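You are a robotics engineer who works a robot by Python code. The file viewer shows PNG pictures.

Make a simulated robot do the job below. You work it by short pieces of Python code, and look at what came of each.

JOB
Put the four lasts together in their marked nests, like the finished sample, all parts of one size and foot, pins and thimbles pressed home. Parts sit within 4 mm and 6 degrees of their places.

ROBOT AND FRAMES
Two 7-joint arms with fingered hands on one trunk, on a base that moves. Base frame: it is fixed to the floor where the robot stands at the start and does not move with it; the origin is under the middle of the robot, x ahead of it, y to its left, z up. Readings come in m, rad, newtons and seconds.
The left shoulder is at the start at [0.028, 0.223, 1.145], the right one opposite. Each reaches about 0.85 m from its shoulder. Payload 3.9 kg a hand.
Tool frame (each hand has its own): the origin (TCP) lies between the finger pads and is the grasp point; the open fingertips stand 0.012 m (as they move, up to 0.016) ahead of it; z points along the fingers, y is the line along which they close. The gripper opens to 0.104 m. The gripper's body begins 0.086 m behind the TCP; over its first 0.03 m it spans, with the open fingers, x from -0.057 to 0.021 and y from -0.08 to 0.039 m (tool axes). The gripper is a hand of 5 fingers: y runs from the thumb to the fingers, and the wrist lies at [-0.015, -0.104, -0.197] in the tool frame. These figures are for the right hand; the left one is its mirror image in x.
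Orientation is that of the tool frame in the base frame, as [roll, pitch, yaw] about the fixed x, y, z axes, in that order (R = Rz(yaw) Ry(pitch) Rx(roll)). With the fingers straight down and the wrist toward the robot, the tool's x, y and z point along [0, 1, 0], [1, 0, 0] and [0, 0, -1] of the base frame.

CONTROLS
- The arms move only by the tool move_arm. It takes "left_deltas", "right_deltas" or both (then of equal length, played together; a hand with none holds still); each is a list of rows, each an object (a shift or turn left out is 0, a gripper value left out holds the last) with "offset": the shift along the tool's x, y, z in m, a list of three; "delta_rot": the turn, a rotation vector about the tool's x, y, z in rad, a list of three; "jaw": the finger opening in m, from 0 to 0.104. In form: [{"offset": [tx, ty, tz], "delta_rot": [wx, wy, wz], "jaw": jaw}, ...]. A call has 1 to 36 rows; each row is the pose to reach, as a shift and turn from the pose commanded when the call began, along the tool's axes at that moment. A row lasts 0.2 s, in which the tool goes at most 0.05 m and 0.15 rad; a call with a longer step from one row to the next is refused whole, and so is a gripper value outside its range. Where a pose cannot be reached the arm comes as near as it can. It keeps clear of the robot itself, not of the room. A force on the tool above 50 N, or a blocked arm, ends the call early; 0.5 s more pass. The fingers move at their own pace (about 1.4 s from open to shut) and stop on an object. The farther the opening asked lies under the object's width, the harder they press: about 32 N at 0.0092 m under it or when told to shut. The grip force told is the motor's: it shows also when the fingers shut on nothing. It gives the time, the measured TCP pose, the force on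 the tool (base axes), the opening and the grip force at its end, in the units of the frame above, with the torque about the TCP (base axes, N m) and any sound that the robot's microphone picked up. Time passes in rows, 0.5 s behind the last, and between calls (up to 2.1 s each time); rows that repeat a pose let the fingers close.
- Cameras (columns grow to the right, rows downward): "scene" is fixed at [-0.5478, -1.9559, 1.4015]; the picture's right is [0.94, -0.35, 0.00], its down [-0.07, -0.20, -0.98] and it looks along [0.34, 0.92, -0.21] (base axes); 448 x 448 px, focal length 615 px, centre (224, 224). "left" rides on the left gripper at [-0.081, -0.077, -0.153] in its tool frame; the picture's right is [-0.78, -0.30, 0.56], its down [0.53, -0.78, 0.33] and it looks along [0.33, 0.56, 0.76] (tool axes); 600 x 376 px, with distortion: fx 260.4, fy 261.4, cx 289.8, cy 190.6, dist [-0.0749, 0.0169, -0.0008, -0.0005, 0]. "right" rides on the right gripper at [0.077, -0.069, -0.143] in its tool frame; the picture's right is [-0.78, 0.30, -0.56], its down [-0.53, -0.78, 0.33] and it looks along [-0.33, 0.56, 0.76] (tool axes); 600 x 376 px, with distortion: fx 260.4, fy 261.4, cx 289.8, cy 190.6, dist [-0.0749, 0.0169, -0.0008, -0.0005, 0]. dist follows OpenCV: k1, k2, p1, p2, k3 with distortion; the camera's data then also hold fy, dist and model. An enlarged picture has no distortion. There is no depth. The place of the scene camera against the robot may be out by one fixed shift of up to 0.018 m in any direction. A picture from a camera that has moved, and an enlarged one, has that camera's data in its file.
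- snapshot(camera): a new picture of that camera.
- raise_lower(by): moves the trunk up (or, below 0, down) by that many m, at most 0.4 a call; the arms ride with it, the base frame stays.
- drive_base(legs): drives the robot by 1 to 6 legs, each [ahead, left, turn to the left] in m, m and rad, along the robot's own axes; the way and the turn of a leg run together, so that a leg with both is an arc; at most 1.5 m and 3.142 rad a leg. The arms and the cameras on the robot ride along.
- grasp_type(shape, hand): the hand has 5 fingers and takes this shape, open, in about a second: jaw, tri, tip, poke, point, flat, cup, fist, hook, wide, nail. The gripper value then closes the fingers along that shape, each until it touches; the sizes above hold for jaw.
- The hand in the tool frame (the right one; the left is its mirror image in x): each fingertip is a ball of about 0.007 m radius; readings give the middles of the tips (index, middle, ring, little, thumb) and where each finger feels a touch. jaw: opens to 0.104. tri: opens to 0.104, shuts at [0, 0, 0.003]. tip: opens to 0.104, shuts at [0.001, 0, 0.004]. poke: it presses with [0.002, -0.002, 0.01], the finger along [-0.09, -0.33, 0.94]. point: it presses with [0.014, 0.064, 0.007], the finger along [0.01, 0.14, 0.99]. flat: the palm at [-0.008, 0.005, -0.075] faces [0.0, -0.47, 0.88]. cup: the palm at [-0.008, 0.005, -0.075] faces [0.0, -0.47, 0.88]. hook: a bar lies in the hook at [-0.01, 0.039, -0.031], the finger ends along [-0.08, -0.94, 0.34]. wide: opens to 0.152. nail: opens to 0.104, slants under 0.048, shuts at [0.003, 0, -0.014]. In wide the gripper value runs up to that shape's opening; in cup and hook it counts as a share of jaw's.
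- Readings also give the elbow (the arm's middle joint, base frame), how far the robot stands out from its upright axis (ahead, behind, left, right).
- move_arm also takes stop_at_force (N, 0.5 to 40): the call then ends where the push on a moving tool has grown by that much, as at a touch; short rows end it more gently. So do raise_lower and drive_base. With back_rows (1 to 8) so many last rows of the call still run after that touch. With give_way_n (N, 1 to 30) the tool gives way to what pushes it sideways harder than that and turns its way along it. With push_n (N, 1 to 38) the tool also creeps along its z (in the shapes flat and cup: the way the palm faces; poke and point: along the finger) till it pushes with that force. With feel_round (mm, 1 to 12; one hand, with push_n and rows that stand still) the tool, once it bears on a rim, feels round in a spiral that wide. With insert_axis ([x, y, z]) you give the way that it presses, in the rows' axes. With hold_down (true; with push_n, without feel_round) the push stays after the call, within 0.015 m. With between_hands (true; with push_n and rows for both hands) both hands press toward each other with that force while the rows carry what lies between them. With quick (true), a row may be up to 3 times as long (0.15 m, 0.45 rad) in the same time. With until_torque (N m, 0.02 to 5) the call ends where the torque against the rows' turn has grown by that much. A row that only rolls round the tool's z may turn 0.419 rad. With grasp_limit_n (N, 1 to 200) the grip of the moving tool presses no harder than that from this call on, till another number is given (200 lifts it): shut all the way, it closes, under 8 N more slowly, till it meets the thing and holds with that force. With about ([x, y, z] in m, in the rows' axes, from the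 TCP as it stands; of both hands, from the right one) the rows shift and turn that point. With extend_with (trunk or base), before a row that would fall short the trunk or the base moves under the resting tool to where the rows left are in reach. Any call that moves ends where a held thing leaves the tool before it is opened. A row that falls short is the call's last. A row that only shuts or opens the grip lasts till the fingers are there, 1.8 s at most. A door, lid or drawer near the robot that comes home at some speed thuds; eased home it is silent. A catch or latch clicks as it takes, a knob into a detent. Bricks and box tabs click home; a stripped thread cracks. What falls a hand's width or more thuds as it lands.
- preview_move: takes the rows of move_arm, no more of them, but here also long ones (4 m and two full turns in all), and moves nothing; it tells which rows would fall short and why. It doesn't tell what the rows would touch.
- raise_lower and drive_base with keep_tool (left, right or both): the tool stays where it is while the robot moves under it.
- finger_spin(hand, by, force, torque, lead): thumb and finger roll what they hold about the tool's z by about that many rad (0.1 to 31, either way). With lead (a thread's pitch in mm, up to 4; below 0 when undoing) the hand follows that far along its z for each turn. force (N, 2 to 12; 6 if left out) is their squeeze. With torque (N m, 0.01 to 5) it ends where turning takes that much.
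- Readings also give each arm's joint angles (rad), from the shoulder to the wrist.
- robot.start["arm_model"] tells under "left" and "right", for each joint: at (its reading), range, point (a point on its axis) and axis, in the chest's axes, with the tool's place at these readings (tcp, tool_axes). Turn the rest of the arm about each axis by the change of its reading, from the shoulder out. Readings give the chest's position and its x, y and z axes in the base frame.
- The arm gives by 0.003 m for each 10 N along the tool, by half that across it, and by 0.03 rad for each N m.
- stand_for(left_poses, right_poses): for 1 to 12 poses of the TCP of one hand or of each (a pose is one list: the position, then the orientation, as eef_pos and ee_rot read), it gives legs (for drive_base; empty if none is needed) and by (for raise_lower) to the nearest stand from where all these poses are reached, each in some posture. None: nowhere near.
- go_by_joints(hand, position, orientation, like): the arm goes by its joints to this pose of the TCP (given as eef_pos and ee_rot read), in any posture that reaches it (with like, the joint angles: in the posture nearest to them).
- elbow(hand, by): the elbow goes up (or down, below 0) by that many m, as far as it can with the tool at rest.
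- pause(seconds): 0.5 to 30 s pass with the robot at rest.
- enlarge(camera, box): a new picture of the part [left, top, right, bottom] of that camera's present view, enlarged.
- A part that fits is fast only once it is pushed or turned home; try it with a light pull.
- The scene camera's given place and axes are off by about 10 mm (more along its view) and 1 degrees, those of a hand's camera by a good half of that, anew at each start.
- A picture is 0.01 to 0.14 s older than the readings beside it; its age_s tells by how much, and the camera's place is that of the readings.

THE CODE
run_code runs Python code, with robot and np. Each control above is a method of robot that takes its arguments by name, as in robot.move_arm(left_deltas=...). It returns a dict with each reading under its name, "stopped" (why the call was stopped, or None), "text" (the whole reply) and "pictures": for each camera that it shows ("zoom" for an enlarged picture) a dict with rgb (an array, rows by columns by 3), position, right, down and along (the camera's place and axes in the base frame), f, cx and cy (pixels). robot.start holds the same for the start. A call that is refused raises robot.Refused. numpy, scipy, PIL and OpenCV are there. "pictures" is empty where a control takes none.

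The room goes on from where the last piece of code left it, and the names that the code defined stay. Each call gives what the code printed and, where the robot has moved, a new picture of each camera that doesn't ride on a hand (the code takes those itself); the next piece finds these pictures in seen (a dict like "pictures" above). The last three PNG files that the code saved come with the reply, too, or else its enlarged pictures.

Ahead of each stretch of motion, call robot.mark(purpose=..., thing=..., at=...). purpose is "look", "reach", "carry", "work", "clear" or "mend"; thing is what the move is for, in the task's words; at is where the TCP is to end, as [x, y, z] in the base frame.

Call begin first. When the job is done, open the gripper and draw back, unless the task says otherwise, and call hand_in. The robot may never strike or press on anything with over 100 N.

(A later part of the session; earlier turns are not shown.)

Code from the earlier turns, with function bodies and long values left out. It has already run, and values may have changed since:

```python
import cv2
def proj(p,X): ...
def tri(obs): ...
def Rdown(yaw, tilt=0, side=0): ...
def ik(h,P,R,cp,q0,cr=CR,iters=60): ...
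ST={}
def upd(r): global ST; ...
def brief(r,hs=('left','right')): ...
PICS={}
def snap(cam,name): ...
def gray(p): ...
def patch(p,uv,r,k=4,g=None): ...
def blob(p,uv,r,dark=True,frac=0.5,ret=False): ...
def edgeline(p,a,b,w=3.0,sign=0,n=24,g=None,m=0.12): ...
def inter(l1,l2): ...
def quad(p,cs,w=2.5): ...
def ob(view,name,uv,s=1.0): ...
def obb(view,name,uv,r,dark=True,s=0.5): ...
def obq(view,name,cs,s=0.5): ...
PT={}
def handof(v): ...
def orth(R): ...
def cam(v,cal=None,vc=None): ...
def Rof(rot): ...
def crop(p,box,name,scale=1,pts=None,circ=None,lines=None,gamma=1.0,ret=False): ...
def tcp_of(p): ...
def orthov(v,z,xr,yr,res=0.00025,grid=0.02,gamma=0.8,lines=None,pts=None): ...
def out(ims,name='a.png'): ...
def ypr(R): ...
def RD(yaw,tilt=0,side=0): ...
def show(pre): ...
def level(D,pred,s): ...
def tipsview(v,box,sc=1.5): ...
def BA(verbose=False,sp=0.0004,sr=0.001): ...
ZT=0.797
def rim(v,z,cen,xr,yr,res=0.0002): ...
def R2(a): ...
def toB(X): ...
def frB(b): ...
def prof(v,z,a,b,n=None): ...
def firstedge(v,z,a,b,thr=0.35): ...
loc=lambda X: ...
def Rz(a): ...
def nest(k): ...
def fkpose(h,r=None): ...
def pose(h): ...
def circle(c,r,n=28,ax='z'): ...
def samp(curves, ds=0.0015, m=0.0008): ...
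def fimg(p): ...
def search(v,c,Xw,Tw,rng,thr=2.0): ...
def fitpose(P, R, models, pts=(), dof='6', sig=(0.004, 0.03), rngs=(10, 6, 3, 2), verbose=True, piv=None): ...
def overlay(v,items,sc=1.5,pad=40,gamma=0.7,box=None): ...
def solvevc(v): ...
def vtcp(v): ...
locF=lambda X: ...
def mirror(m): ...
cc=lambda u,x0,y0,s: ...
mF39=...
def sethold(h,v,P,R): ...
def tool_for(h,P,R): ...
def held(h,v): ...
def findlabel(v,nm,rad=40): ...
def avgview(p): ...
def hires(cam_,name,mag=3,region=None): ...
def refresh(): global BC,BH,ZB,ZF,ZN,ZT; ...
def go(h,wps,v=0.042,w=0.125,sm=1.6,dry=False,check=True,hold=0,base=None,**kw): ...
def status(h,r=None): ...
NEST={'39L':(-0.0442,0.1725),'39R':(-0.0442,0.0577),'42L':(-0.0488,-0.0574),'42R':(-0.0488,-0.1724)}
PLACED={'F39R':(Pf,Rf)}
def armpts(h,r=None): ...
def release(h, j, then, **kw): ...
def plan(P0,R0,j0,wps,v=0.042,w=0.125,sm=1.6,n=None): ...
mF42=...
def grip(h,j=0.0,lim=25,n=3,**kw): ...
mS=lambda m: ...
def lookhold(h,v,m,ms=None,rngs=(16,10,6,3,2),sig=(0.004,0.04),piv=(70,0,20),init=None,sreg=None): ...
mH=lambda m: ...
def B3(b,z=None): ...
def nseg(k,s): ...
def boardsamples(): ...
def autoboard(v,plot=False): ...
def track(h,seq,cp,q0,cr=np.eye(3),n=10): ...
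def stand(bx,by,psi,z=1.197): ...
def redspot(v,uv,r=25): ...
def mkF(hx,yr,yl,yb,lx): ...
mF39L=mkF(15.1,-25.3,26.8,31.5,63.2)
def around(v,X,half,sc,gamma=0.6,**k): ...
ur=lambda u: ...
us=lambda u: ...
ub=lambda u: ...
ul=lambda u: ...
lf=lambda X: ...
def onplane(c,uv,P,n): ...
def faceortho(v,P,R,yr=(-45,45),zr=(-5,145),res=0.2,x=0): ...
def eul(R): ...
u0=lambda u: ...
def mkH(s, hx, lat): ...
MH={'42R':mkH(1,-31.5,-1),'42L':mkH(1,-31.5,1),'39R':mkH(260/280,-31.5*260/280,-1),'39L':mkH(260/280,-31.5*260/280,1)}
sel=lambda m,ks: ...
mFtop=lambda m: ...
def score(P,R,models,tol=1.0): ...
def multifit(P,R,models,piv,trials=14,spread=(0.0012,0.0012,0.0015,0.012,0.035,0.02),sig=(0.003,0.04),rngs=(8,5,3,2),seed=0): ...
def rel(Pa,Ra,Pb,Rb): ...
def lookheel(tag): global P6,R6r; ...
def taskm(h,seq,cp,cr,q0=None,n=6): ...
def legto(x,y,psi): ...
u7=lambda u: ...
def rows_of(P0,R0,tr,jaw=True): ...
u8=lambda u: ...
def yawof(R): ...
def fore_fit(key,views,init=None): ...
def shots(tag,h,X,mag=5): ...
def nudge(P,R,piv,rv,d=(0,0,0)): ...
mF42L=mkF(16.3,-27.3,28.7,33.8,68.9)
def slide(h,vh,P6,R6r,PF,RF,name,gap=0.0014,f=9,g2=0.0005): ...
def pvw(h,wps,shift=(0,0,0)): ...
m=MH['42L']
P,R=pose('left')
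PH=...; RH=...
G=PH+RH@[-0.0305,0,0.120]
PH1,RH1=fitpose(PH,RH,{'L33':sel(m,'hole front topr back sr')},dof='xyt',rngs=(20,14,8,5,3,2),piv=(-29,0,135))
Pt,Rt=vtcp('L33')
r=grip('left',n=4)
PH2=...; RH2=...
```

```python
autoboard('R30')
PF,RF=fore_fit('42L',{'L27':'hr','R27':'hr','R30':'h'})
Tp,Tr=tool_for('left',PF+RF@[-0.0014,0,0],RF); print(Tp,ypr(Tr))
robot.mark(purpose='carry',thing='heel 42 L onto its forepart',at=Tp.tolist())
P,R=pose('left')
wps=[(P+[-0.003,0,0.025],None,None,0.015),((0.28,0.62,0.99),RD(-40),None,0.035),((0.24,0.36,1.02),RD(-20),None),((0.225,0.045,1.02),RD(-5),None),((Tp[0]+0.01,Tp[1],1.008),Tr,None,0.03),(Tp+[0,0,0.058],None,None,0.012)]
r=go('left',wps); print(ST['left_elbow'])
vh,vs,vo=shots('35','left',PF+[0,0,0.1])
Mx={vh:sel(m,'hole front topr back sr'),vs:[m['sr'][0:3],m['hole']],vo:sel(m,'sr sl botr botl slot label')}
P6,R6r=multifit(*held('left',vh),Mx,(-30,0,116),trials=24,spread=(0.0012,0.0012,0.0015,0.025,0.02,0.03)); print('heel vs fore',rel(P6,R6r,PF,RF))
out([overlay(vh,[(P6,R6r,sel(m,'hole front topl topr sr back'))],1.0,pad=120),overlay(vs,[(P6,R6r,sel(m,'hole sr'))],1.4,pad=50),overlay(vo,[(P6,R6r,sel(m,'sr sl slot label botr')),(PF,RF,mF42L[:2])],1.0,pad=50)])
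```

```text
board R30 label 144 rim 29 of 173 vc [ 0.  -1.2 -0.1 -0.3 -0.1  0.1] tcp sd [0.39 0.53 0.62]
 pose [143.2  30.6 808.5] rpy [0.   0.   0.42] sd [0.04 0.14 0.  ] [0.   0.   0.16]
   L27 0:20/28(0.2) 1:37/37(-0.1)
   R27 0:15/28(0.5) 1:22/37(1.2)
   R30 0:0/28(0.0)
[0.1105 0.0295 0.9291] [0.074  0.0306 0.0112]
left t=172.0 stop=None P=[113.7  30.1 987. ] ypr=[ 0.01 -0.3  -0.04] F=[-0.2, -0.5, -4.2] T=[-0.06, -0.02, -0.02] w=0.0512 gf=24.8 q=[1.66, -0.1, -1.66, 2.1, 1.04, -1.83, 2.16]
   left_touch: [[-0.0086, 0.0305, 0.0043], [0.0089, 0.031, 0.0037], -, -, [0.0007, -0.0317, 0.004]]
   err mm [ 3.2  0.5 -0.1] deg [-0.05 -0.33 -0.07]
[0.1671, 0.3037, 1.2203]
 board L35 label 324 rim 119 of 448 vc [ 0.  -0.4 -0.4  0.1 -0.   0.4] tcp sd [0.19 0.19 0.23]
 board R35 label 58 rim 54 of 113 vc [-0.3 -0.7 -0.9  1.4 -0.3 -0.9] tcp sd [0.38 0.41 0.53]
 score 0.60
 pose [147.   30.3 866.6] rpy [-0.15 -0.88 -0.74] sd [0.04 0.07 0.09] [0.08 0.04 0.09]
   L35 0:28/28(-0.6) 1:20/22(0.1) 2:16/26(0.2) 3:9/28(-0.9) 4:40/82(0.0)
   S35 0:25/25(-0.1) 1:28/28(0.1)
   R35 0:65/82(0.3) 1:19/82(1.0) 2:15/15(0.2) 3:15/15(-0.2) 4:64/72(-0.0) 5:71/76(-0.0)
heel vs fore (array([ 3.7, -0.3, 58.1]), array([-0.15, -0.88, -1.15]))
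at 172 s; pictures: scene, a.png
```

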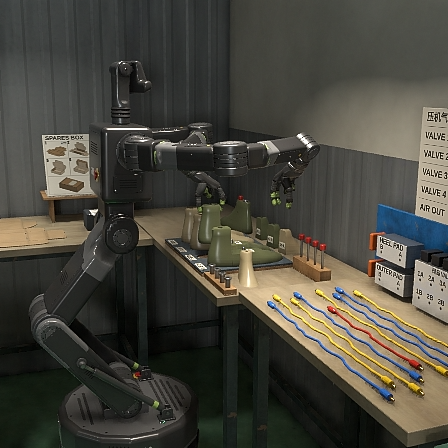

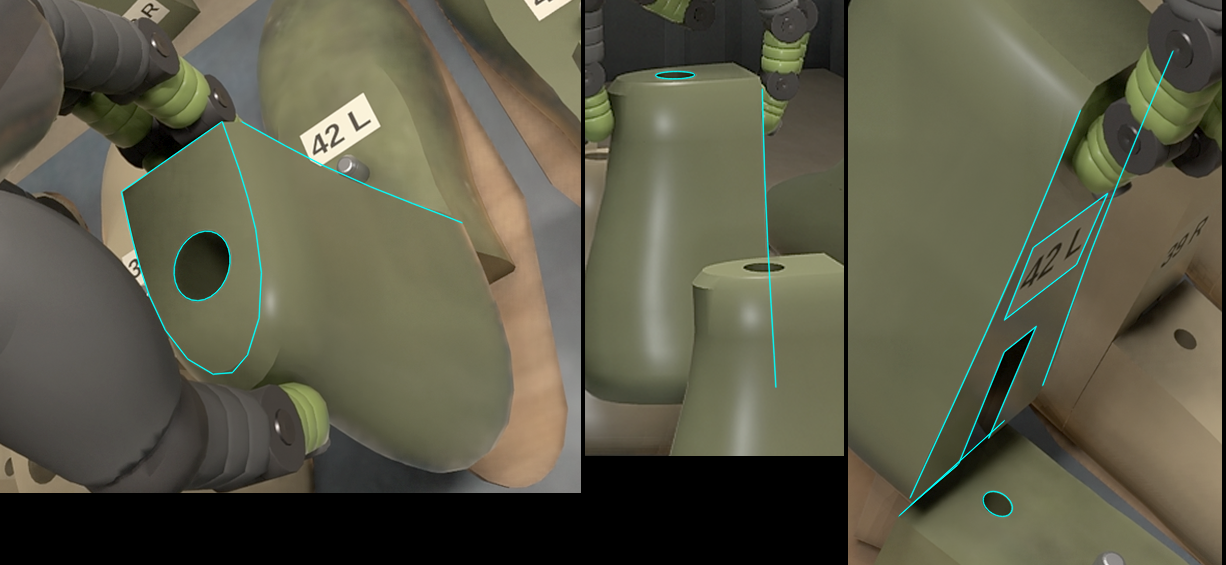

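```python
PF,RF=fore_fit('42L',{'L27':'hr','R27':'h',vo:'hl',vh:'l'})
sethold('left',vh,P6,R6r); T1,Tr=tool_for('left',PF+RF@[-0.0014,0,0],RF)
r=go('left',[(T1+[0,0,0.051],Tr,None,0.004)],w=0.02,base=vh)
vh,vs,vo=shots('36','left',PF+[0,0,0.1])
Mx={vh:sel(m,'hole front topr back sr'),vs:[m['sr'][0:3],m['hole']],vo:sel(m,'sr botr botl slot label')}
P6,R6r=multifit(*held('left',vh),Mx,(-30,0,116),trials=8,spread=(0.001,0.001,0.001,0.01,0.01,0.01)); print('heel vs fore',rel(P6,R6r,PF,RF))
out([overlay(vo,[(P6,R6r,sel(m,'sr sl slot label botr')),(PF,RF,mF42L[:2])],1.0,pad=50)])
```

```text
pose [143.2  30.4 808.5] rpy [0.   0.   0.26] sd [0.04 0.08 0.  ] [0.   0.   0.11]
   L27 0:20/28(0.2) 1:37/37(-0.4)
   R27 0:9/28(0.6)
   R35 0:28/28(0.1) 1:72/72(0.3)
   L35 0:67/72(0.6)
 hold [  0.6  32.6 121. ]
left t=172.9 stop=None P=[109.9  28.5 981.5] ypr=[1.06 0.42 0.27] F=[-0.6, 0.1, -3.0] T=[0.02, -0.01, -0.01] w=0.0512 gf=25.1 q=[1.65, -0.11, -1.67, 2.09, 1.05, -1.84, 2.18]
   left_touch: [[-0.0081, 0.0313, 0.0034], [0.0095, 0.0314, 0.0039], -, -, [0.0005, -0.0318, 0.0041]]
   err mm [-0.5 -0.4  0.6] deg [ 0.11 -0.17  0.09]
 board L36 label 334 rim 114 of 453 vc [-0.4  0.1  0.4  0.4 -0.4  0.4] tcp sd [0.18 0.17 0.22]
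 board R36 label 50 rim 57 of 107 vc [-0.3 -0.7 -0.9  1.4 -0.3 -0.6] tcp sd [0.38 0.41 0.53]
 score 0.67
 pose [142.   30.3 860.1] rpy [-0.17 -0.19  0.43] sd [0.05 0.08 0.09] [0.09 0.04 0.1 ]
   L36 0:28/28(-0.6) 1:20/22(0.0) 2:22/26(0.2) 3:8/28(-0.6) 4:40/82(-0.2)
   S36 0:22/25(-0.2) 1:28/28(0.0)
   R36 0:73/82(0.3) 1:13/15(0.3) 2:13/15(-0.5) 3:65/72(0.1) 4:73/76(0.1)
heel vs fore (array([-1.2, -0. , 51.6]), array([-0.17, -0.19,  0.17]))
at 173 s; pictures: scene, a.png
```

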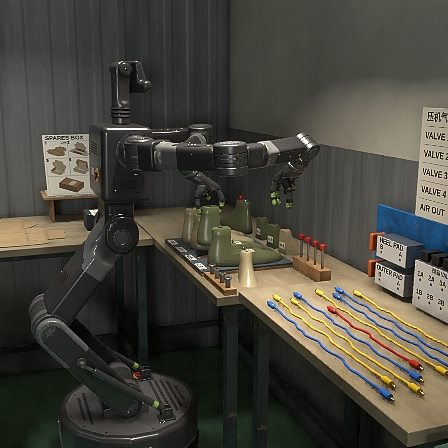

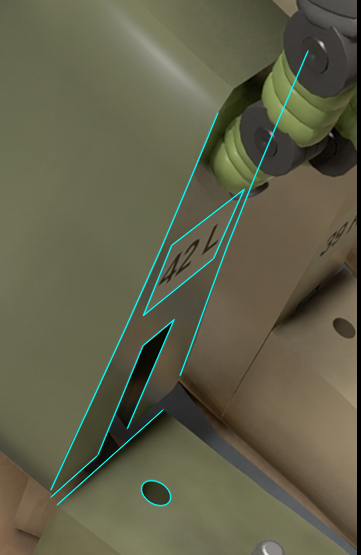

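```python
sethold('left',vh,P6,R6r); T1,Tr=tool_for('left',PF+RF@[-0.0013,0,0],RF); T2,_=tool_for('left',PF+RF@[-0.0006,0,0],RF)
robot.mark(purpose='work',thing='heel 42 L down the dovetail',at=T2.tolist())
r=go('left',[(T1+[0,0,0.038],Tr,None,0.003),(T2+[0,0,-0.0025],None,None,0.005)],w=0.02,base=vh,stop_at_force=10)
vh,vs,vo=shots('37','left',PF+[0,0,0.08])
Mx={vh:sel(m,'hole front topr back'),vs:[m['hole']],vo:[m['sr'][:4],m['label']]}
P6,R6r=multifit(*held('left',vh),Mx,(-30,0,116),trials=8,spread=(0.001,0.001,0.001,0.01,0.01,0.01)); print('heel vs fore',rel(P6,R6r,PF,RF))
out([overlay(vh,[(P6,R6r,sel(m,'hole front topl topr sr back'))],0.8,pad=200),overlay(vo,[(P6,R6r,sel(m,'sr label')),(PF,RF,mF42L[:1])],1.0,pad=100)])
```

```text
hold [  0.   32.6 121.1]
left t=176.2 stop=None P=[110.1  28.2 929.8] ypr=[0.97 0.68 0.18] F=[0.2, 1.1, 5.8] T=[0.04, 0.01, -0.05] w=0.0513 gf=25.2 q=[1.42, -0.1, -1.71, 2.06, 0.82, -1.9, 2.1]
   left_touch: [[-0.0098, 0.0307, 0.0031], [0.0088, 0.0316, 0.0038], -, -, [0.0015, -0.0315, 0.0033]]
   err mm [-1.2 -0.6  2.4] deg [-0.31  0.1   0.09]
 board L37 label 324 rim 112 of 436 vc [-0.2 -0.4  0.3  0.4 -0.3 -0.7] tcp sd [0.13 0.13 0.2 ]
 board R37 label 91 rim 69 of 161 vc [-0.4 -1.2 -0.8  0.5 -0.4 -1.1] tcp sd [0.35 0.29 0.48]
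 score 0.70
 pose [141.9  30.3 808.8] rpy [ 0.31 -0.04 -0.38] sd [0.06 0.16 0.12] [0.29 0.14 0.16]
   L37 0:28/28(-0.6) 1:19/22(-0.1) 2:22/26(0.0) 3:8/28(-0.5)
   S37 0:28/28(-0.0)
   R37 0:42/42(0.3) 1:66/76(0.1)
heel vs fore (array([-1.3, -0.1,  0.2]), array([ 0.31, -0.04, -0.64]))
at 176 s; pictures: scene, a.png
```

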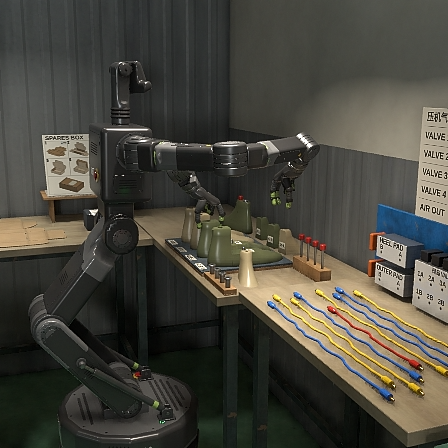

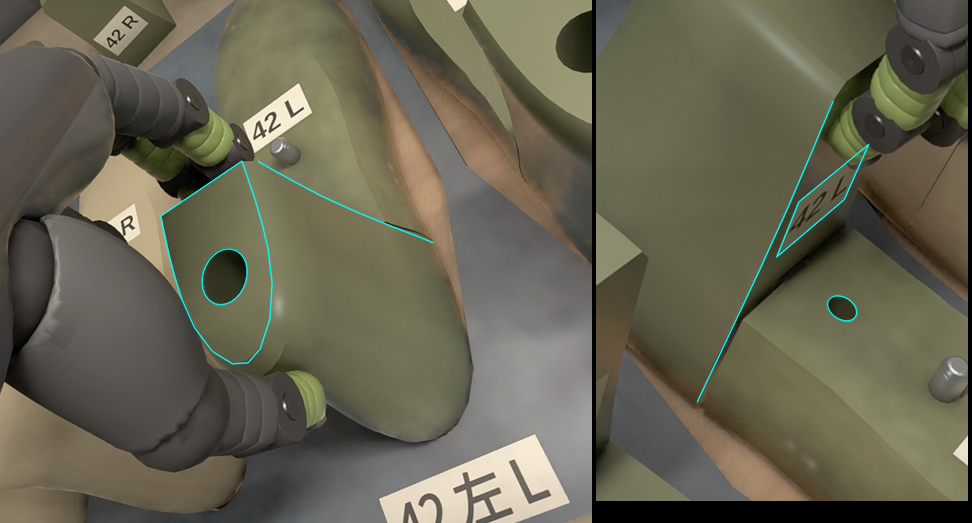

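```python
PLACED['H42L']=(P6,R6r); BT=89.2
B0={}
for k in ['42L','42R','39L']:
    lab=np.array([PT['B'+k+'.'+c] for c in ['TL','TR','BR','BL']]); d=(lab[0]+lab[3]-lab[1]-lab[2]); th=np.arctan2(-d[0],d[1]); R=Rz(th); O=np.r_[lab.mean(0)[:2],ZT]+R@[0.0003,0,0]; B0[k]=(O,R)
    print(k,O,np.degrees(th).round(1),{c:(R.T@(PT['B'+k+'.'+c]-O)*1000).round(1).tolist() for c in ['h','bl','br','TL','BR']})
def partortho(v,P,R,z,xr=(-10,60),yr=(-35,35),res=0.14):
    xs=np.arange(xr[1],xr[0],-res); ys=np.arange(yr[1],yr[0],-res); Y,X=np.meshgrid(ys,xs); W=P+np.c_[X.ravel(),Y.ravel(),np.full(X.size,z)]@R.T/1000; uv=proj(cam(v),W).astype(np.float32)
    im=cv2.remap(PICS[v]['rgb'],uv[:,0].reshape(Y.shape),uv[:,1].reshape(Y.shape),cv2.INTER_CUBIC); im=np.ascontiguousarray((255*(im/255.)**0.6).astype(np.uint8))
    for y in range(-30,31,10):
        for x in range(0,int(xr[1]),10): cv2.drawMarker(im,(int((yr[1]-y)/res),int((xr[1]-x)/res)),(255,255,0),cv2.MARKER_CROSS,5,1)
    return im
out([partortho('L10',*B0['39L'],BT),partortho('L10',*B0['42R'],BT),faceortho('L1',*B0['42R'],zr=(-5,95)),],'a.png')
out([partortho('L10',*B0['39L'],0,xr=(-10,130),yr=(-45,45),res=0.25),partortho('L10',*B0['42R'],0,xr=(-10,130),yr=(-45,45),res=0.25),faceortho('R1',*B0['39L'],zr=(-5,95)),faceortho('R1',*B0['42L'],zr=(-5,95))],'b.png')
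```

```text
42L [0.4028 0.2623 0.7987] 3.2 {'h': [16.0, -0.1, 89.2], 'bl': [0.7, 28.1, 0.5], 'br': [0.4, -26.6, 0.4], 'TL': [-0.3, 17.1, 44.3], 'BR': [-0.3, -17.1, 20.0]}
42R [0.3947 0.1272 0.7987] 10.7 {'h': [15.9, 0.1, 89.2], 'bl': [0.2, 26.4, -0.1], 'br': [-0.2, -28.5, 0.8], 'TL': [-0.3, 17.1, 44.1], 'BR': [-0.3, -17.1, 19.9]}
39L [0.3982 0.0282 0.7987] 10.2 {'h': [14.8, 0.0, 89.1], 'bl': [0.3, 26.0, -0.3], 'br': [-0.2, -25.0, 1.2], 'TL': [-0.3, 17.1, 44.2], 'BR': [-0.3, -17.0, 20.0]}
at 176 s; pictures: a.png, b.png
```

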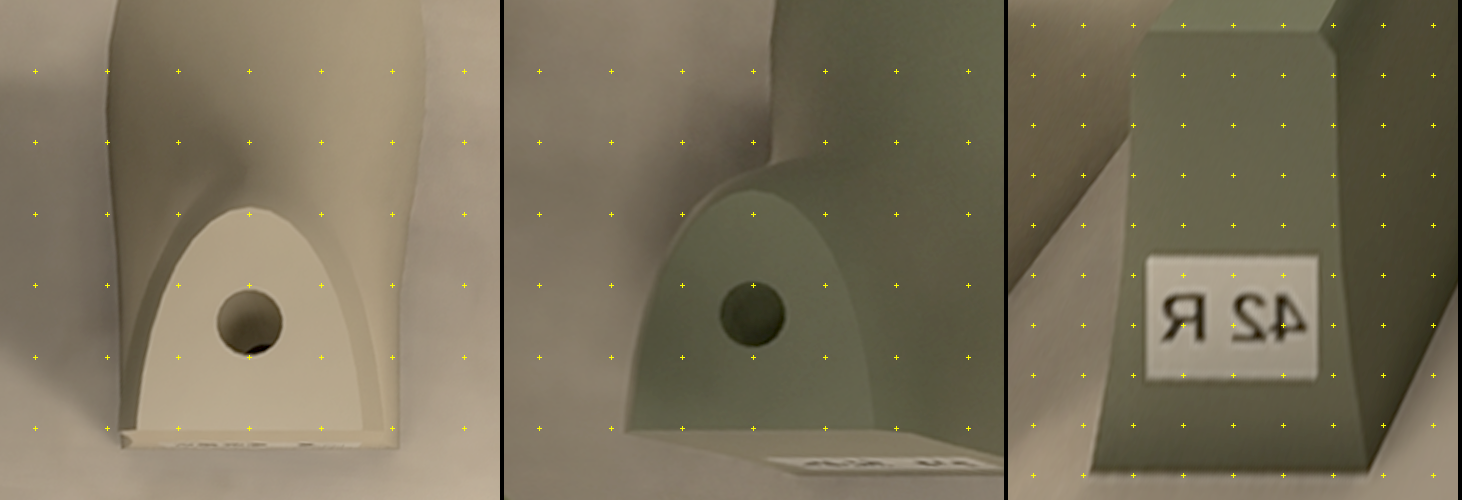

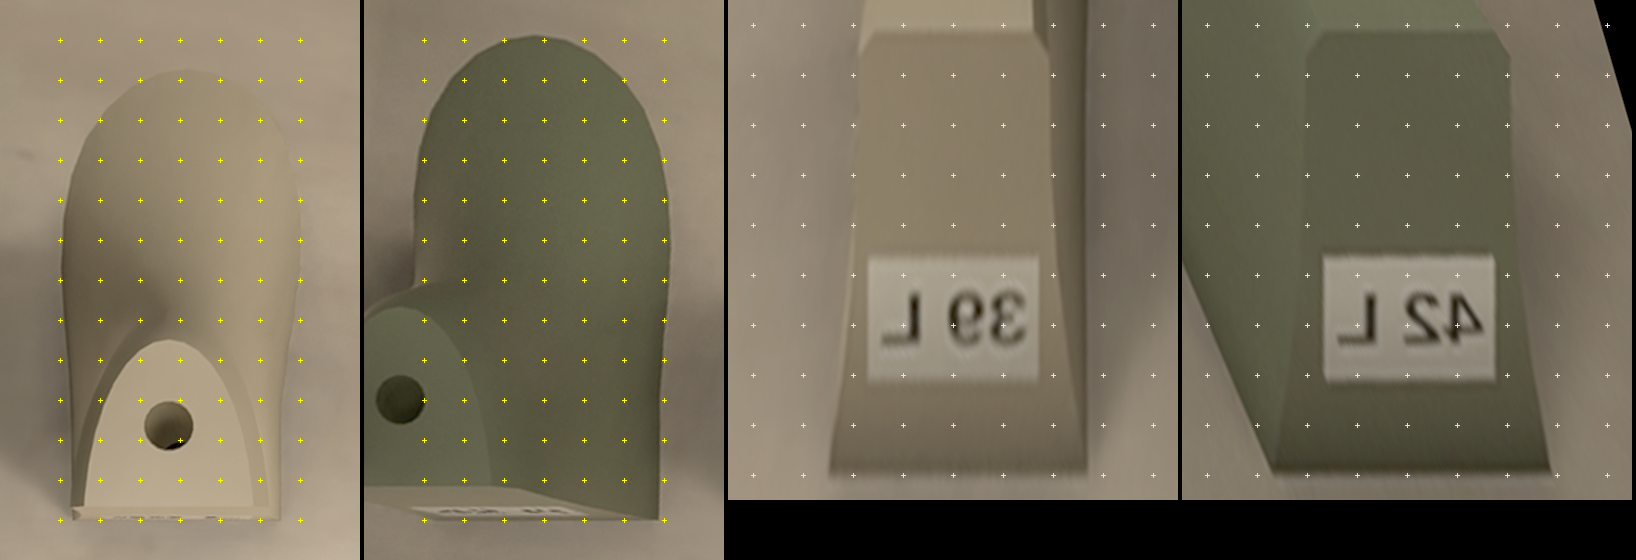

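```python
def mkB(s,foot):
    top=np.array([(0,15.8),(10,14.6),(16,13.0),(20,11.3),(25,8.4),(29,4.5),(31.2,0)])*s*280/260
    sg=1 if foot=='R' else -1
    med=np.array([(0,27),(25,27.2),(45,30),(65,32.5),(85,32),(98,29),(110,21),(118,11),(121,2.5)])*s; lat=np.array([(0,-28.6),(30,-29),(50,-30),(68,-31.5),(85,-30),(100,-26),(113,-17),(119,-7),(121,2.5)])*s
    bl,br=(med,lat) if foot=='R' else (lat*[1,-1],med*[1,-1])
    def side(g): 
        w=[20.3,20.9,22.0,24.7,28.5 if g!=sg else 27.0]; return [(0,g*a*s,z) for a,z in zip(w,[84.5,65,46,20,0.3])]
    return dict(hole=circle((16.25*s,0,BT),4.55),rear=[(0,-17*s,BT),(0,17*s,BT)],topl=[(x,y,BT) for x,y in top],topr=[(x,-y,BT) for x,y in top],sl=side(1),sr=side(-1),
       label=[(-0.2,-17,44.2),(-0.2,17,44.2),(-0.2,17,20),(-0.2,-17,20),(-0.2,-17,44.2)],bot=[(0,br[0][1],0.2),(0,bl[0][1],0.2)],bl=[(x,y,0.2) for x,y in bl],br=[(x,y,0.2) for x,y in br])
MB={k:mkB(1 if k[:2]=='42' else 260/280,k[2]) for k in NEST}
for k in B0:
    mb=MB[k]; M_={'L1':sel(mb,'label bot'),'R1':sel(mb,'label hole rear topl topr')}
    if k!='42L': M_['L10']=sel(mb,'hole rear topl topr br bl')
    else: M_['L1']=sel(mb,'label bot hole rear topl topr')
    B0[k]=fitpose(*B0[k],M_,dof='xyt',rngs=(4,2))
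k='39L'; mb=MB[k]; PB,RB=B0[k]; GB=np.array([0.017,0,0.069]); G=PB+RB@GB
P,R=pose('left')
robot.mark(purpose='clear',thing='heel 42 L',at=(P+[0,0,0.06]).tolist())
r=release('left',0.078,[(P+[0,0,0.05],None,None,0.025)],sm=1.0)
robot.mark(purpose='reach',thing='block 39 L',at=G.tolist())
r=go('left',[((0.25,0.06,1.0),RD(-45),0.06),(G+[0,0,0.075],RD(yawof(RB)-90),None)]); print(r['left_elbow'])
L38=hires('left','L38'); autoboard('L38')
PB,RB=fitpose(PB,RB,{'L38':sel(mb,'hole rear topl topr label bot sl')},dof='xyt',rngs=(8,5,3,2))
out([overlay('L38',[(PB,RB,list(mb.values()))],0.7,box=[400,0,1966,1233])])
```

```text
pose [402.7 262.3 798.7] rpy [ 0.   -0.    3.25] sd [0.06 0.08 0.  ] [0.   0.   0.26]
   L1 0:76/76(-0.1) 1:37/37(-0.3) 2:28/28(0.2) 3:22/22(0.2) 4:23/25(0.4) 5:23/25(-0.7)
   R1 0:76/76(-0.2) 1:28/28(0.1) 2:22/22(0.1) 3:23/25(0.5) 4:9/25(-1.2)
 pose [394.6 127.3 798.7] rpy [-0.   -0.   10.41] sd [0.05 0.06 0.  ] [0.   0.   0.11]
   L1 0:76/76(-0.0) 1:37/37(-0.2)
   R1 0:76/76(-0.1) 1:28/28(0.1) 2:22/22(0.1) 3:23/25(0.2) 4:20/25(-0.4)
   L10 0:28/28(-0.1) 1:22/22(0.2) 2:1/25(2.1) 3:18/25(-0.1) 4:85/89(-0.4) 5:11/86(1.3)
 pose [398.1  28.3 798.7] rpy [ 0.   -0.   10.83] sd [0.05 0.07 0.  ] [0.  0.  0.1]
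   L1 0:76/76(-0.2) 1:34/34(-0.0)
   R1 0:76/76(-0.1) 1:28/28(0.2) 2:21/21(0.1) 3:21/21(0.4) 4:3/21(-0.9)
   L10 0:28/28(-0.1) 1:21/21(0.2) 2:14/21(0.6) 3:12/21(-0.5) 4:35/79(-0.5) 5:73/82(0.6)
left t=179.3 stop=None P=[108.5  28.9 977.9] ypr=[0.97 0.79 0.32] F=[-0.5, 0.1, 0.0] T=[0.03, 0.02, 0.02] w=0.0797 gf=0.0 q=[1.52, -0.11, -1.61, 2.09, 0.96, -1.93, 2.11]
   err mm [-1.6  0.8 -1.9] elbow [0.1645, 0.3007, 1.1765]
left t=182.5 stop=None P=[415.4  30.5 939.9] ypr=[-79.05  -0.11  -0.4 ] F=[-0.4, 0.6, -0.5] T=[-0.03, -0.01, -0.01] w=0.0609 gf=0.0 q=[1.43, -0.05, -1.39, 0.67, 1.77, -1.07, -0.8]
   err mm [ 0.7 -0.9 -2.8] deg [-0.19  0.37  0.12]
[0.165, 0.3202, 1.1441]
 board L38 label 0 rim 69 of 79 vc [ 0.3  0.3 -0.4 -0.3  0.5 -0. ] tcp sd [0.73 0.29 0.47]
 pose [398.4  28.2 798.7] rpy [ 0.   -0.   10.19] sd [0.05 0.07 0.  ] [0.   0.   0.17]
   L38 0:28/28(-0.1) 1:21/21(0.2) 2:13/21(0.3) 3:7/21(-1.5) 4:76/76(0.0) 5:34/34(-0.1) 6:55/55(-0.0)
at 182 s; pictures: scene, a.png
```

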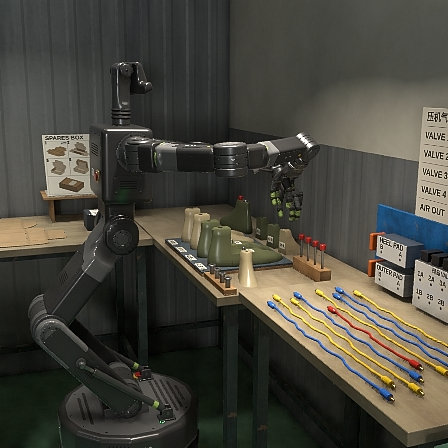

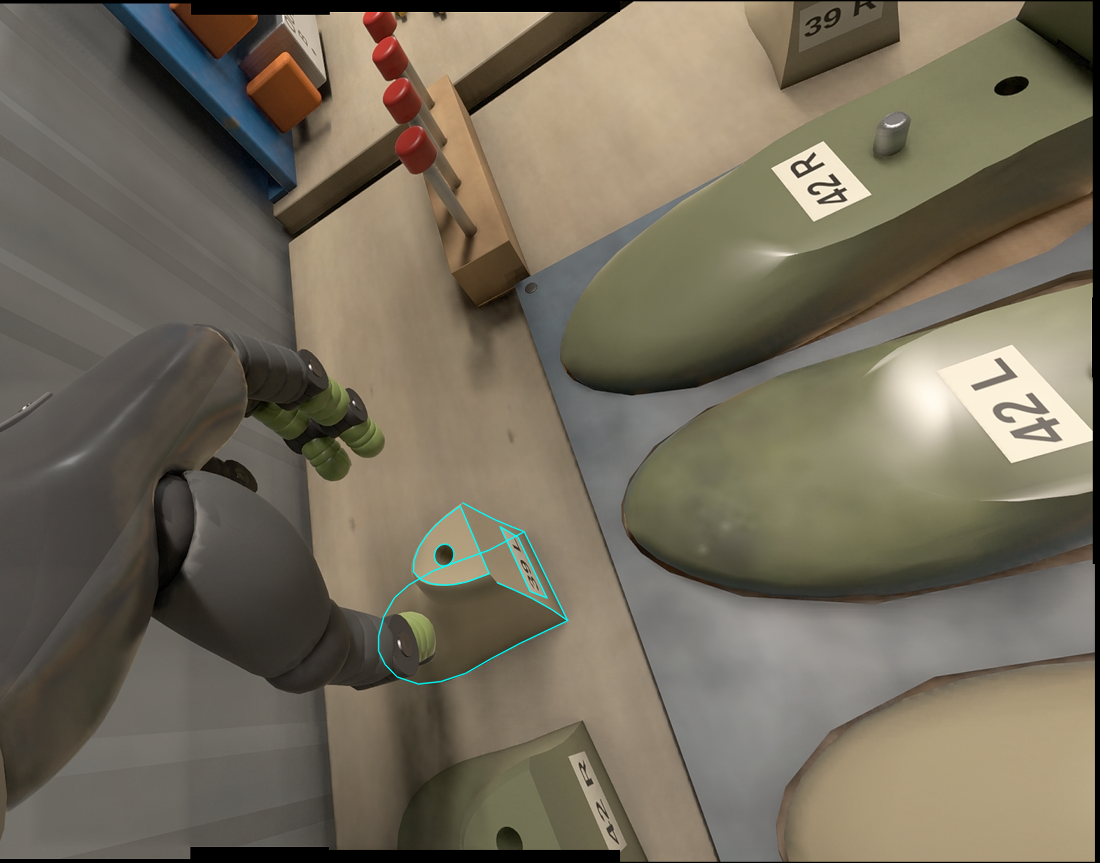

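```python
for mb_ in MB.values():
    for key,g in (('topl',1),('topr',-1)): mb_[key]=[(x+0.2*(x>20),y+g*0.3*(abs(y)>1)*(x>0),z) for x,y,z in mb_[key]]
def pickB(h,vh,PB,RB,tag,lim=20):
    s=-90 if h=='left' else 90; G=PB+RB@GB
    r=go(h,[(G+[0,0,0.035],RD(yawof(RB)+s),None,0.025),(G,None,None,0.015)],base=vh)
    if r['stopped'] is None and np.linalg.norm(r['%s_wrist_force'%h])<3: r=grip(h,n=4,lim=lim)
    v=h[0].upper()+tag; hires(h,v); autoboard(v); near='sl' if h=='left' else 'sr'
    P,R=multifit(PB,RB,{v:sel(mb,'hole rear topl topr label bot sl sr')},(17,0,60),trials=10,spread=(0.001,0.001,0.0003,0.005,0.01,0.03),sig=(0.003,0.003,0.001,0.02,0.02,0.05)); sethold(h,v,P,R); print('moved',rel(P,R,PB,RB))
    out([overlay(v,[(P,R,sel(mb,'hole rear topl topr label bot sl sr')+[mb['bl' if h=='left' else 'br']])],1.1,pad=80)]); return P,R
PB2,RB2=pickB('left','L38',PB,RB,'39')
```

```text
left t=184.5 stop=None P=[417.7  30.8 868.1] ypr=[-79.99   0.31   0.22] F=[-0.4, 0.9, 0.0] T=[0.03, -0.03, 0.02] w=0.0609 gf=0.0 q=[1.32, -0.14, -1.38, 0.46, 1.78, -1.01, -1.0]
   err mm [ 2.6 -0.4  0.4] deg [ 0.35 -0.17 -0.18]
left t=186.8 stop=None P=[417.6  31.1 868.4] ypr=[-79.98   0.33   0.21] F=[-0.9, 0.1, 0.5] T=[-0.04, 0.0, -0.01] w=0.0272 gf=20.3 q=[1.32, -0.14, -1.38, 0.46, 1.78, -1.01, -0.99]
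   left_mean force: [0.05, 0.15, 0.29] | left_touch: [[-0.0093, 0.0171, 0.0042], [0.0085, 0.0137, 0.0042], -, -, [-0.0012, -0.0191, 0.0025]]
   tips [[-8.0, 21.4, 4.5], [9.6, 19.0, 4.9], [24.8, -6.7, -61.7], [36.6, -7.6, -67.2], [1.4, -24.3, 3.3]]
 board L39 label 0 rim 35 of 37 vc [ 0.2  0.4 -0.  -0.2  0.1  0.3] tcp sd [0.83 0.3  0.45]
 score 0.77
 pose [397.7  29.9 798.2] rpy [ 0.08 -0.02  9.36] sd [0.21 0.19 0.41] [0.12 0.1  0.15]
   L39 0:28/28(-0.2) 1:21/21(-0.1) 2:14/21(0.2) 3:21/21(0.0) 4:76/76(-0.0) 5:34/34(0.0) 6:55/55(-0.1) 7:25/55(-0.4)
 hold [-20.1  -1.5  69.9]
moved (array([-0.3,  1.8, -0.6]), array([ 0.08, -0.02, -0.83]))
at 187 s; pictures: scene, a.png
```

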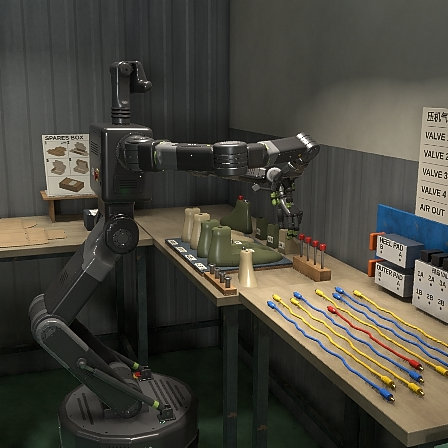

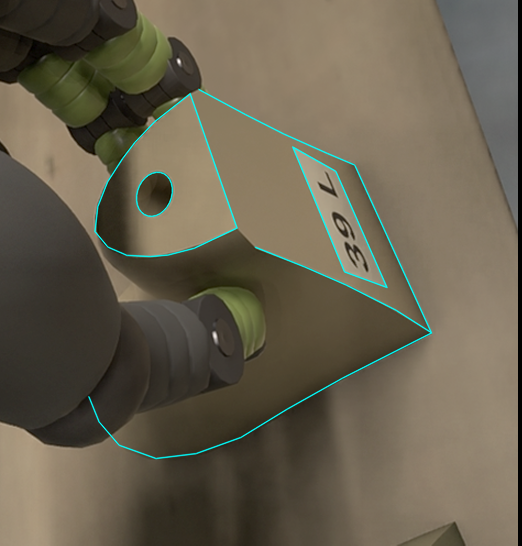

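```python
def seat(k): P,R=PLACED['F'+k]; return P+[0,0,0.0461],R
def measB(h,tag,k,init=None,trials=16):
    global vh,vs,vo
    Ps,Rs=seat(k); vh,vs,vo=shots(tag,h,Ps+[0.04,0,0.05]); mb=MB[k]; n,f=('l','r') if h=='left' else ('r','l')
    Mx={vh:sel(mb,'hole rear topl topr s'+n)+[mb['b'+n][:3]],vo:[mb['s'+f],mb['b'+f]]}
    P,R=multifit(*(held(h,vh) if init is None else init),Mx,(18,0,66),trials=trials,spread=(0.001,0.001,0.001,0.015,0.04,0.03),rngs=(12,8,5,3,2)); print('block vs seat',rel(P,R,Ps,Rs))
    mF={'39R':mF39,'39L':mF39L,'42R':mF42,'42L':mF42L}[k]; sx=50.2 if k[:2]=='39' else 54.4; st=[circle((sx,0,59.1),2.8),circle((sx,0,46.1),4)]
    out([overlay(vh,[(P,R,sel(mb,'hole rear topl topr s'+n+' b'+n))],1.0,pad=80),overlay(vs,[(P,R,sel(mb,'hole sr br')),(*PLACED['F'+k],st)],1.5,pad=40),overlay(vo,[(P,R,sel(mb,'hole s'+f+' b'+f)),(*PLACED['F'+k],st)],1.3,pad=60)]); return P,R
PF,RF=fore_fit('39L',{'R37':'hl','L35':'l','R31':'hl'})
Ps,Rs=seat('39L'); Tp,Tr=tool_for('left',Ps,Rs); print(Tp,ypr(Tr))
robot.mark(purpose='carry',thing='block 39 L onto its forepart',at=Tp.tolist())
P,R=pose('left')
r=go('left',[(P+[-0.002,0,0.03],None,None,0.015),(P+[-0.02,0.003,0.105],None,None,0.03),((0.29,0.17,0.985),Tr,None,0.035),(Tp+[0.035,0,0.05],None,None,0.03),(Tp+[0.008,0,0.03],None,None,0.012)]); print(r['left_elbow'])
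P6,R6r=measB('left','40','39L')
```

```text
pose [147.2 260.6 808.5] rpy [ 0.   -0.    0.52] sd [0.08 0.15 0.  ] [0.   0.   0.22]
   R37 0:28/28(0.2) 1:72/72(0.1)
   L35 0:0/72(0.0)
   R31 0:28/28(0.2) 1:72/72(0.1)
[0.1671 0.2592 0.9246] [-88.8148   0.2728   0.2157]
left t=191.7 stop=None P=[173.4 259.4 953.8] ypr=[-88.82  -0.06   0.22] F=[0.4, -0.5, -2.1] T=[0.01, 0.0, 0.02] w=0.0268 gf=20.0 q=[1.33, 1.01, -1.43, 2.11, 1.74, -1.0, -0.56]
   left_touch: [[-0.0092, 0.017, 0.0045], [0.0084, 0.0131, 0.0042], -, -, [-0.0008, -0.0191, 0.0028]]
   err mm [-1.7  0.2 -0.9] deg [-0.34 -0.01 -0.01]
[0.0265, 0.6223, 1.157]
 board L40 label 376 rim 20 of 396 vc [ 0.1  0.  -0.2  0.2  0.  -0.1] tcp sd [0.17 0.17 0.36]
 board R40 label 50 rim 25 of 75 vc [ 0.1 -0.3  0.4 -0.5 -0.  -1.1] tcp sd [0.49 0.58 0.63]
 score 0.63
 pose [150.4 260.8 884.6] rpy [-0.22  2.84  0.7 ] sd [0.06 0.07 0.09] [0.08 0.08 0.13]
   L40 0:28/28(-0.4) 1:21/21(0.0) 2:16/21(0.2) 3:19/21(-0.1) 4:34/55(-0.0) 5:30/30(-0.0)
   R40 0:42/55(0.1) 1:46/79(0.0)
block vs seat (array([ 3.2,  0.2, 30. ]), array([-0.22,  2.84,  0.18]))
at 192 s; pictures: scene, a.png
```

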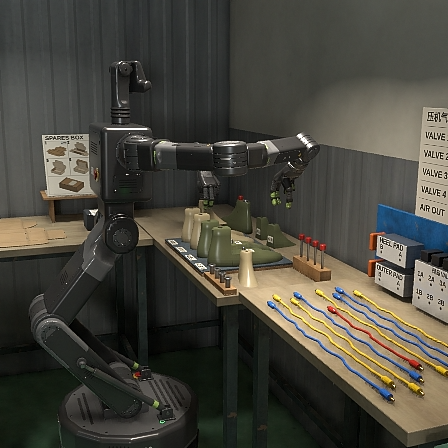

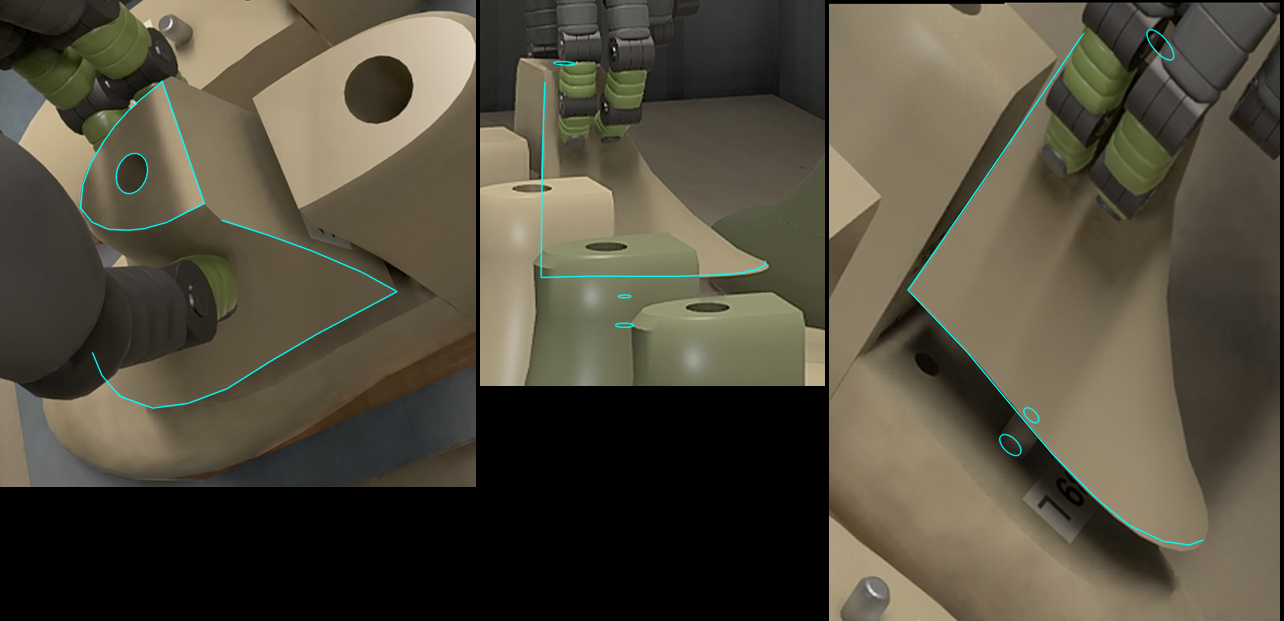

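```python
def setB(h,k,P6,R6r,gap=0.0006,f=8):
    Ps,Rs=seat(k); sethold(h,vh,P6,R6r); T1,Tr=tool_for(h,Ps+Rs@[gap,0,0],Rs); z=rel(P6,R6r,Ps,Rs)[0][2]/1000
    robot.mark(purpose='work',thing='block %s %s onto the stud'%(k[:2],k[2]),at=T1.tolist())
    wps=[(T1+[0,0,0.021],Tr,None,0.004),(T1+[0,0,0.017],None,None,0.0025)] if z>0.018 else [(T1+[0,0,z],Tr,None,0.002)]
    return go(h,wps+[(T1+[0,0,-0.0025],None,None,0.0035)],w=0.02,base=vh,stop_at_force=f)
r=setB('left','39L',P6,R6r)
P6,R6r=measB('left','41','39L',trials=8)
```

```text
hold [-23.1  -1.8  69.2]
left t=194.3 stop=None P=[166.6 258.8 925.1] ypr=[-88.86   0.03   3.26] F=[0.2, 1.2, 3.9] T=[0.03, 0.02, 0.0] w=0.0271 gf=20.1 q=[1.27, 1.03, -1.46, 2.15, 1.61, -0.92, -0.55]
   left_touch: [[-0.0089, 0.0172, 0.0034], [0.008, 0.0139, 0.0039], -, -, [-0.0013, -0.0196, 0.003]]
   err mm [-0.5 -0.2  2.6] deg [-0.11 -0.19  0.15]
 board L41 label 376 rim 7 of 383 vc [ 0.   0.4  0.5 -0.9  0.3  0.6] tcp sd [0.14 0.16 0.36]
 board R41 label 50 rim 23 of 73 vc [-0.1 -0.3  0.2 -0.1 -0.3 -0.9] tcp sd [0.49 0.57 0.63]
 score 0.60
 pose [147.1 261.  854.9] rpy [0.14 0.06 0.23] sd [0.06 0.08 0.11] [0.13 0.1  0.13]
   L41 0:28/28(-0.2) 1:21/21(-0.2) 2:14/21(0.0) 3:19/21(-0.2) 4:55/55(0.1) 5:8/30(0.1)
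   R41 0:52/55(-0.1) 1:40/79(-0.1)
block vs seat (array([-0. ,  0.4,  0.3]), array([ 0.14,  0.06, -0.29]))
at 194 s; pictures: scene, a.png
```

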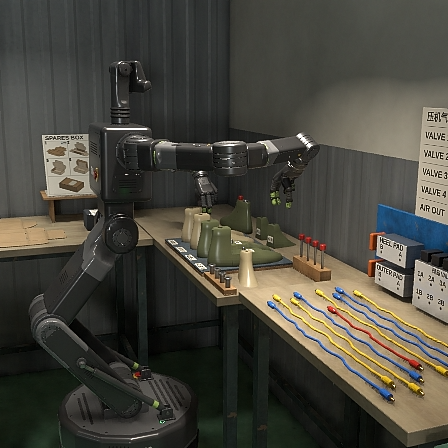

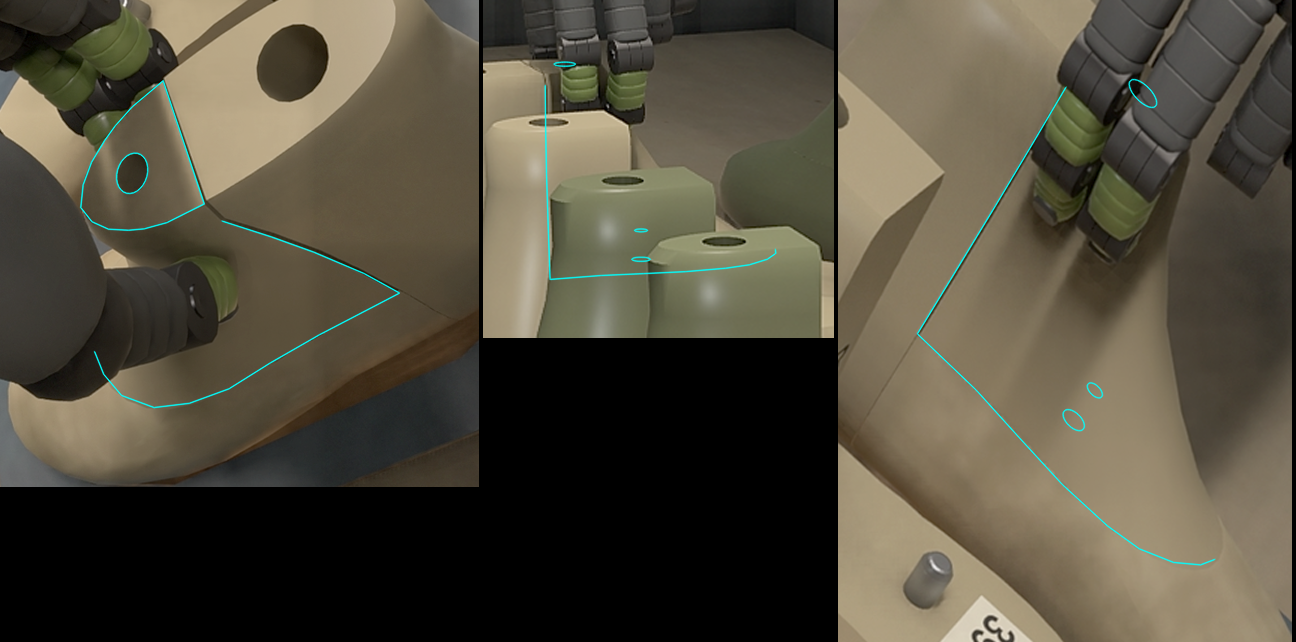

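```python
PLACED['B39L']=(P6,R6r); k='42L'; mb=MB[k]; PB,RB=B0[k]; GB=np.array([0.018,0,0.069]); G=PB+RB@GB
P,R=pose('left')
robot.mark(purpose='clear',thing='block 39 L',at=(P+[0,0,0.05]).tolist())
r=release('left',0.058,[(P+[0.003,0,0.048],None,None,0.025)],sm=1.0)
robot.mark(purpose='reach',thing='block 42 L',at=G.tolist())
r=go('left',[((0.33,0.262,0.975),RD(-88),None),(G+[0,0,0.06],RD(yawof(RB)-90),None,0.03)]); print(r['left_elbow'])
L42=hires('left','L42'); autoboard('L42')
PB,RB=fitpose(PB,RB,{'L42':sel(mb,'hole rear topl topr label bot sl')},dof='xyt',rngs=(12,8,5,3,2))
assert np.linalg.norm(PB-B0[k][0])<0.004
PB2,RB2=pickB('left','L42',PB,RB,'43')
```

```text
left t=197.4 stop=None P=[170.4 258.7 969.4] ypr=[-88.89   0.14   3.21] F=[1.0, 1.4, 0.3] T=[-0.01, -0.02, 0.0] w=0.0586 gf=0.0 q=[1.34, 1.03, -1.4, 2.17, 1.7, -1.01, -0.52]
   err mm [ 0.7 -0.  -3.7] elbow [0.0236, 0.6274, 1.1578]
left t=199.6 stop=None P=[420.8 263.6 927.3] ypr=[-86.94   0.12  -0.08] F=[0.2, 0.0, -0.9] T=[0.0, -0.02, 0.01] w=0.0585 gf=0.0 q=[1.37, 0.42, -1.33, 0.86, 1.92, -1.28, -1.2]
   err mm [ 0.1  0.3 -0.4] deg [ 0.11  0.08 -0.19]
[0.142, 0.4721, 1.1399]
 board L42 label 0 rim 62 of 64 vc [ 0.1  0.3 -0.8  0.4  0.2  0. ] tcp sd [0.68 0.29 0.44]
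 pose [402.9 262.5 798.7] rpy [ 0.   -0.    3.13] sd [0.05 0.07 0.  ] [0.   0.   0.15]
   L42 0:28/28(-0.1) 1:22/22(0.0) 2:20/25(0.2) 3:20/25(-0.5) 4:76/76(-0.1) 5:37/37(-0.1) 6:54/55(-0.0)
left t=201.2 stop=None P=[420.2 261.9 867.9] ypr=[-86.86   0.16   0.09] F=[-0.1, -0.4, 0.4] T=[0.0, 0.02, -0.01] w=0.0585 gf=0.1 q=[1.29, 0.38, -1.35, 0.76, 1.92, -1.21, -1.3]
   err mm [-0.7 -1.5  0.1] deg [ 0.16 -0.09  0.  ]
left t=203.3 stop=None P=[420.2 261.8 868. ] ypr=[-86.88   0.15   0.09] F=[0.9, 0.5, 0.8] T=[0.01, -0.03, 0.04] w=0.0308 gf=19.8 q=[1.29, 0.38, -1.35, 0.76, 1.92, -1.21, -1.3]
   left_mean force: [0.21, 0.12, 0.04] | left_touch: [[-0.0077, 0.0192, 0.004], [0.0081, 0.0169, 0.0044], -, -, [-0.0005, -0.022, 0.0025]]
   tips [[-8.9, 22.7, 4.2], [8.8, 21.6, 3.7], [25.0, -5.7, -62.8], [35.8, -6.8, -68.6], [-0.2, -26.3, 3.2]]
 board L43 label 0 rim 39 of 39 vc [ 0.2  0.4 -0.  -0.   0.   0.2] tcp sd [0.72 0.34 0.46]
 score 0.78
 pose [402.4 263.2 798.5] rpy [ 0.17 -0.01  2.78] sd [0.18 0.21 0.38] [0.13 0.08 0.14]
   L43 0:28/28(-0.3) 1:21/22(-0.1) 2:15/25(0.0) 3:20/25(-0.0) 4:76/76(-0.1) 5:37/37(-0.0) 6:55/55(-0.3) 7:47/55(-0.4)
 hold [-17.9  -1.7  69.3]
moved (array([-0.5,  0.7, -0.3]), array([ 0.17, -0.01, -0.35]))
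at 203 s; pictures: scene, a.png
```

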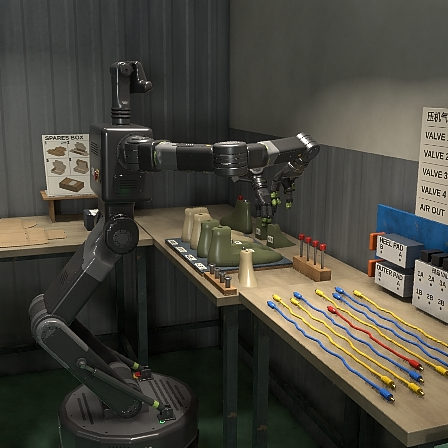

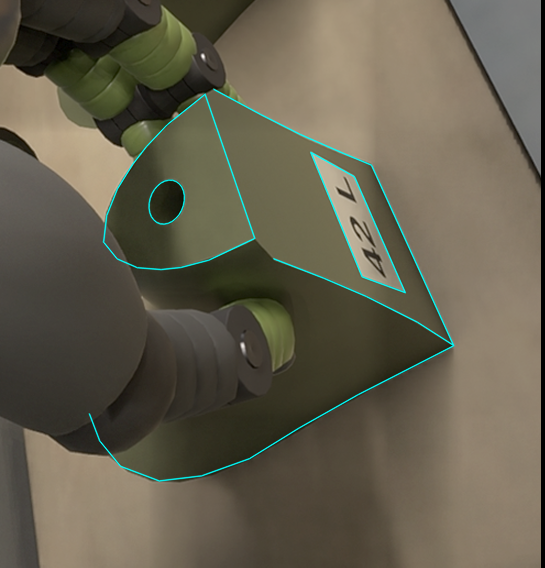

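```python
PF,RF=fore_fit('42L',{'R37':'hl','L37':'l','L38':'l'})
Ps,Rs=seat(k); Tp,Tr=tool_for('left',Ps,Rs)
robot.mark(purpose='carry',thing='block 42 L onto its forepart',at=Tp.tolist())
P,R=pose('left')
r=go('left',[(P+[-0.002,0,0.03],None,None,0.015),(P+[-0.02,-0.005,0.11],None,None,0.03),((0.29,0.10,0.99),Tr,None,0.035),(Tp+[0.035,0,0.05],None,None,0.03),(Tp+[0.009,0,0.03],None,None,0.012)]); print(r['left_elbow'])
Ph_,Rh_=None,None
P6,R6r=measB('left','44',k,trials=20)
```

```text
pose [143.2  30.2 808.5] rpy [-0.    0.    0.15] sd [0.04 0.12 0.  ] [0.   0.   0.14]
   R37 0:28/28(0.2) 1:68/72(0.3)
   L37 0:72/72(0.1)
   L38 0:69/72(0.1)
left t=208.2 stop=None P=[171.3  28.7 954.7] ypr=[-89.45  -0.48  -0.17] F=[0.7, -0.6, -2.4] T=[-0.01, 0.03, -0.01] w=0.0303 gf=19.8 q=[1.46, 0.32, -1.58, 1.87, 1.45, -0.91, -0.02]
   left_touch: [[-0.0089, 0.0189, 0.0039], [0.0073, 0.017, 0.0039], -, -, [-0.0008, -0.0207, 0.0031]]
   err mm [1.3 0.1 0.8] deg [-0.48  0.27  0.09]
[0.1562, 0.4371, 1.1596]
 board L44 label 262 rim 27 of 297 vc [-0.1 -0.1 -0.4  0.3  0.2  0.1] tcp sd [0.17 0.18 0.35]
 board R44 label 77 rim 42 of 119 vc [-0.4 -0.8 -0.3  0.  -0.5 -0.2] tcp sd [0.37 0.33 0.59]
 score 0.53
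 pose [148.4  29.8 887. ] rpy [-0.33  4.05  0.72] sd [0.06 0.07 0.1 ] [0.09 0.09 0.12]
   L44 0:27/28(-0.4) 1:22/22(0.1) 2:14/25(0.4) 3:22/25(-0.2) 4:25/55(0.1) 5:32/33(-0.0)
   R44 0:41/55(0.3) 1:36/86(0.1)
block vs seat (array([ 5.2, -0.4, 32.4]), array([-0.33,  4.05,  0.57]))
at 208 s; pictures: scene, a.png
```

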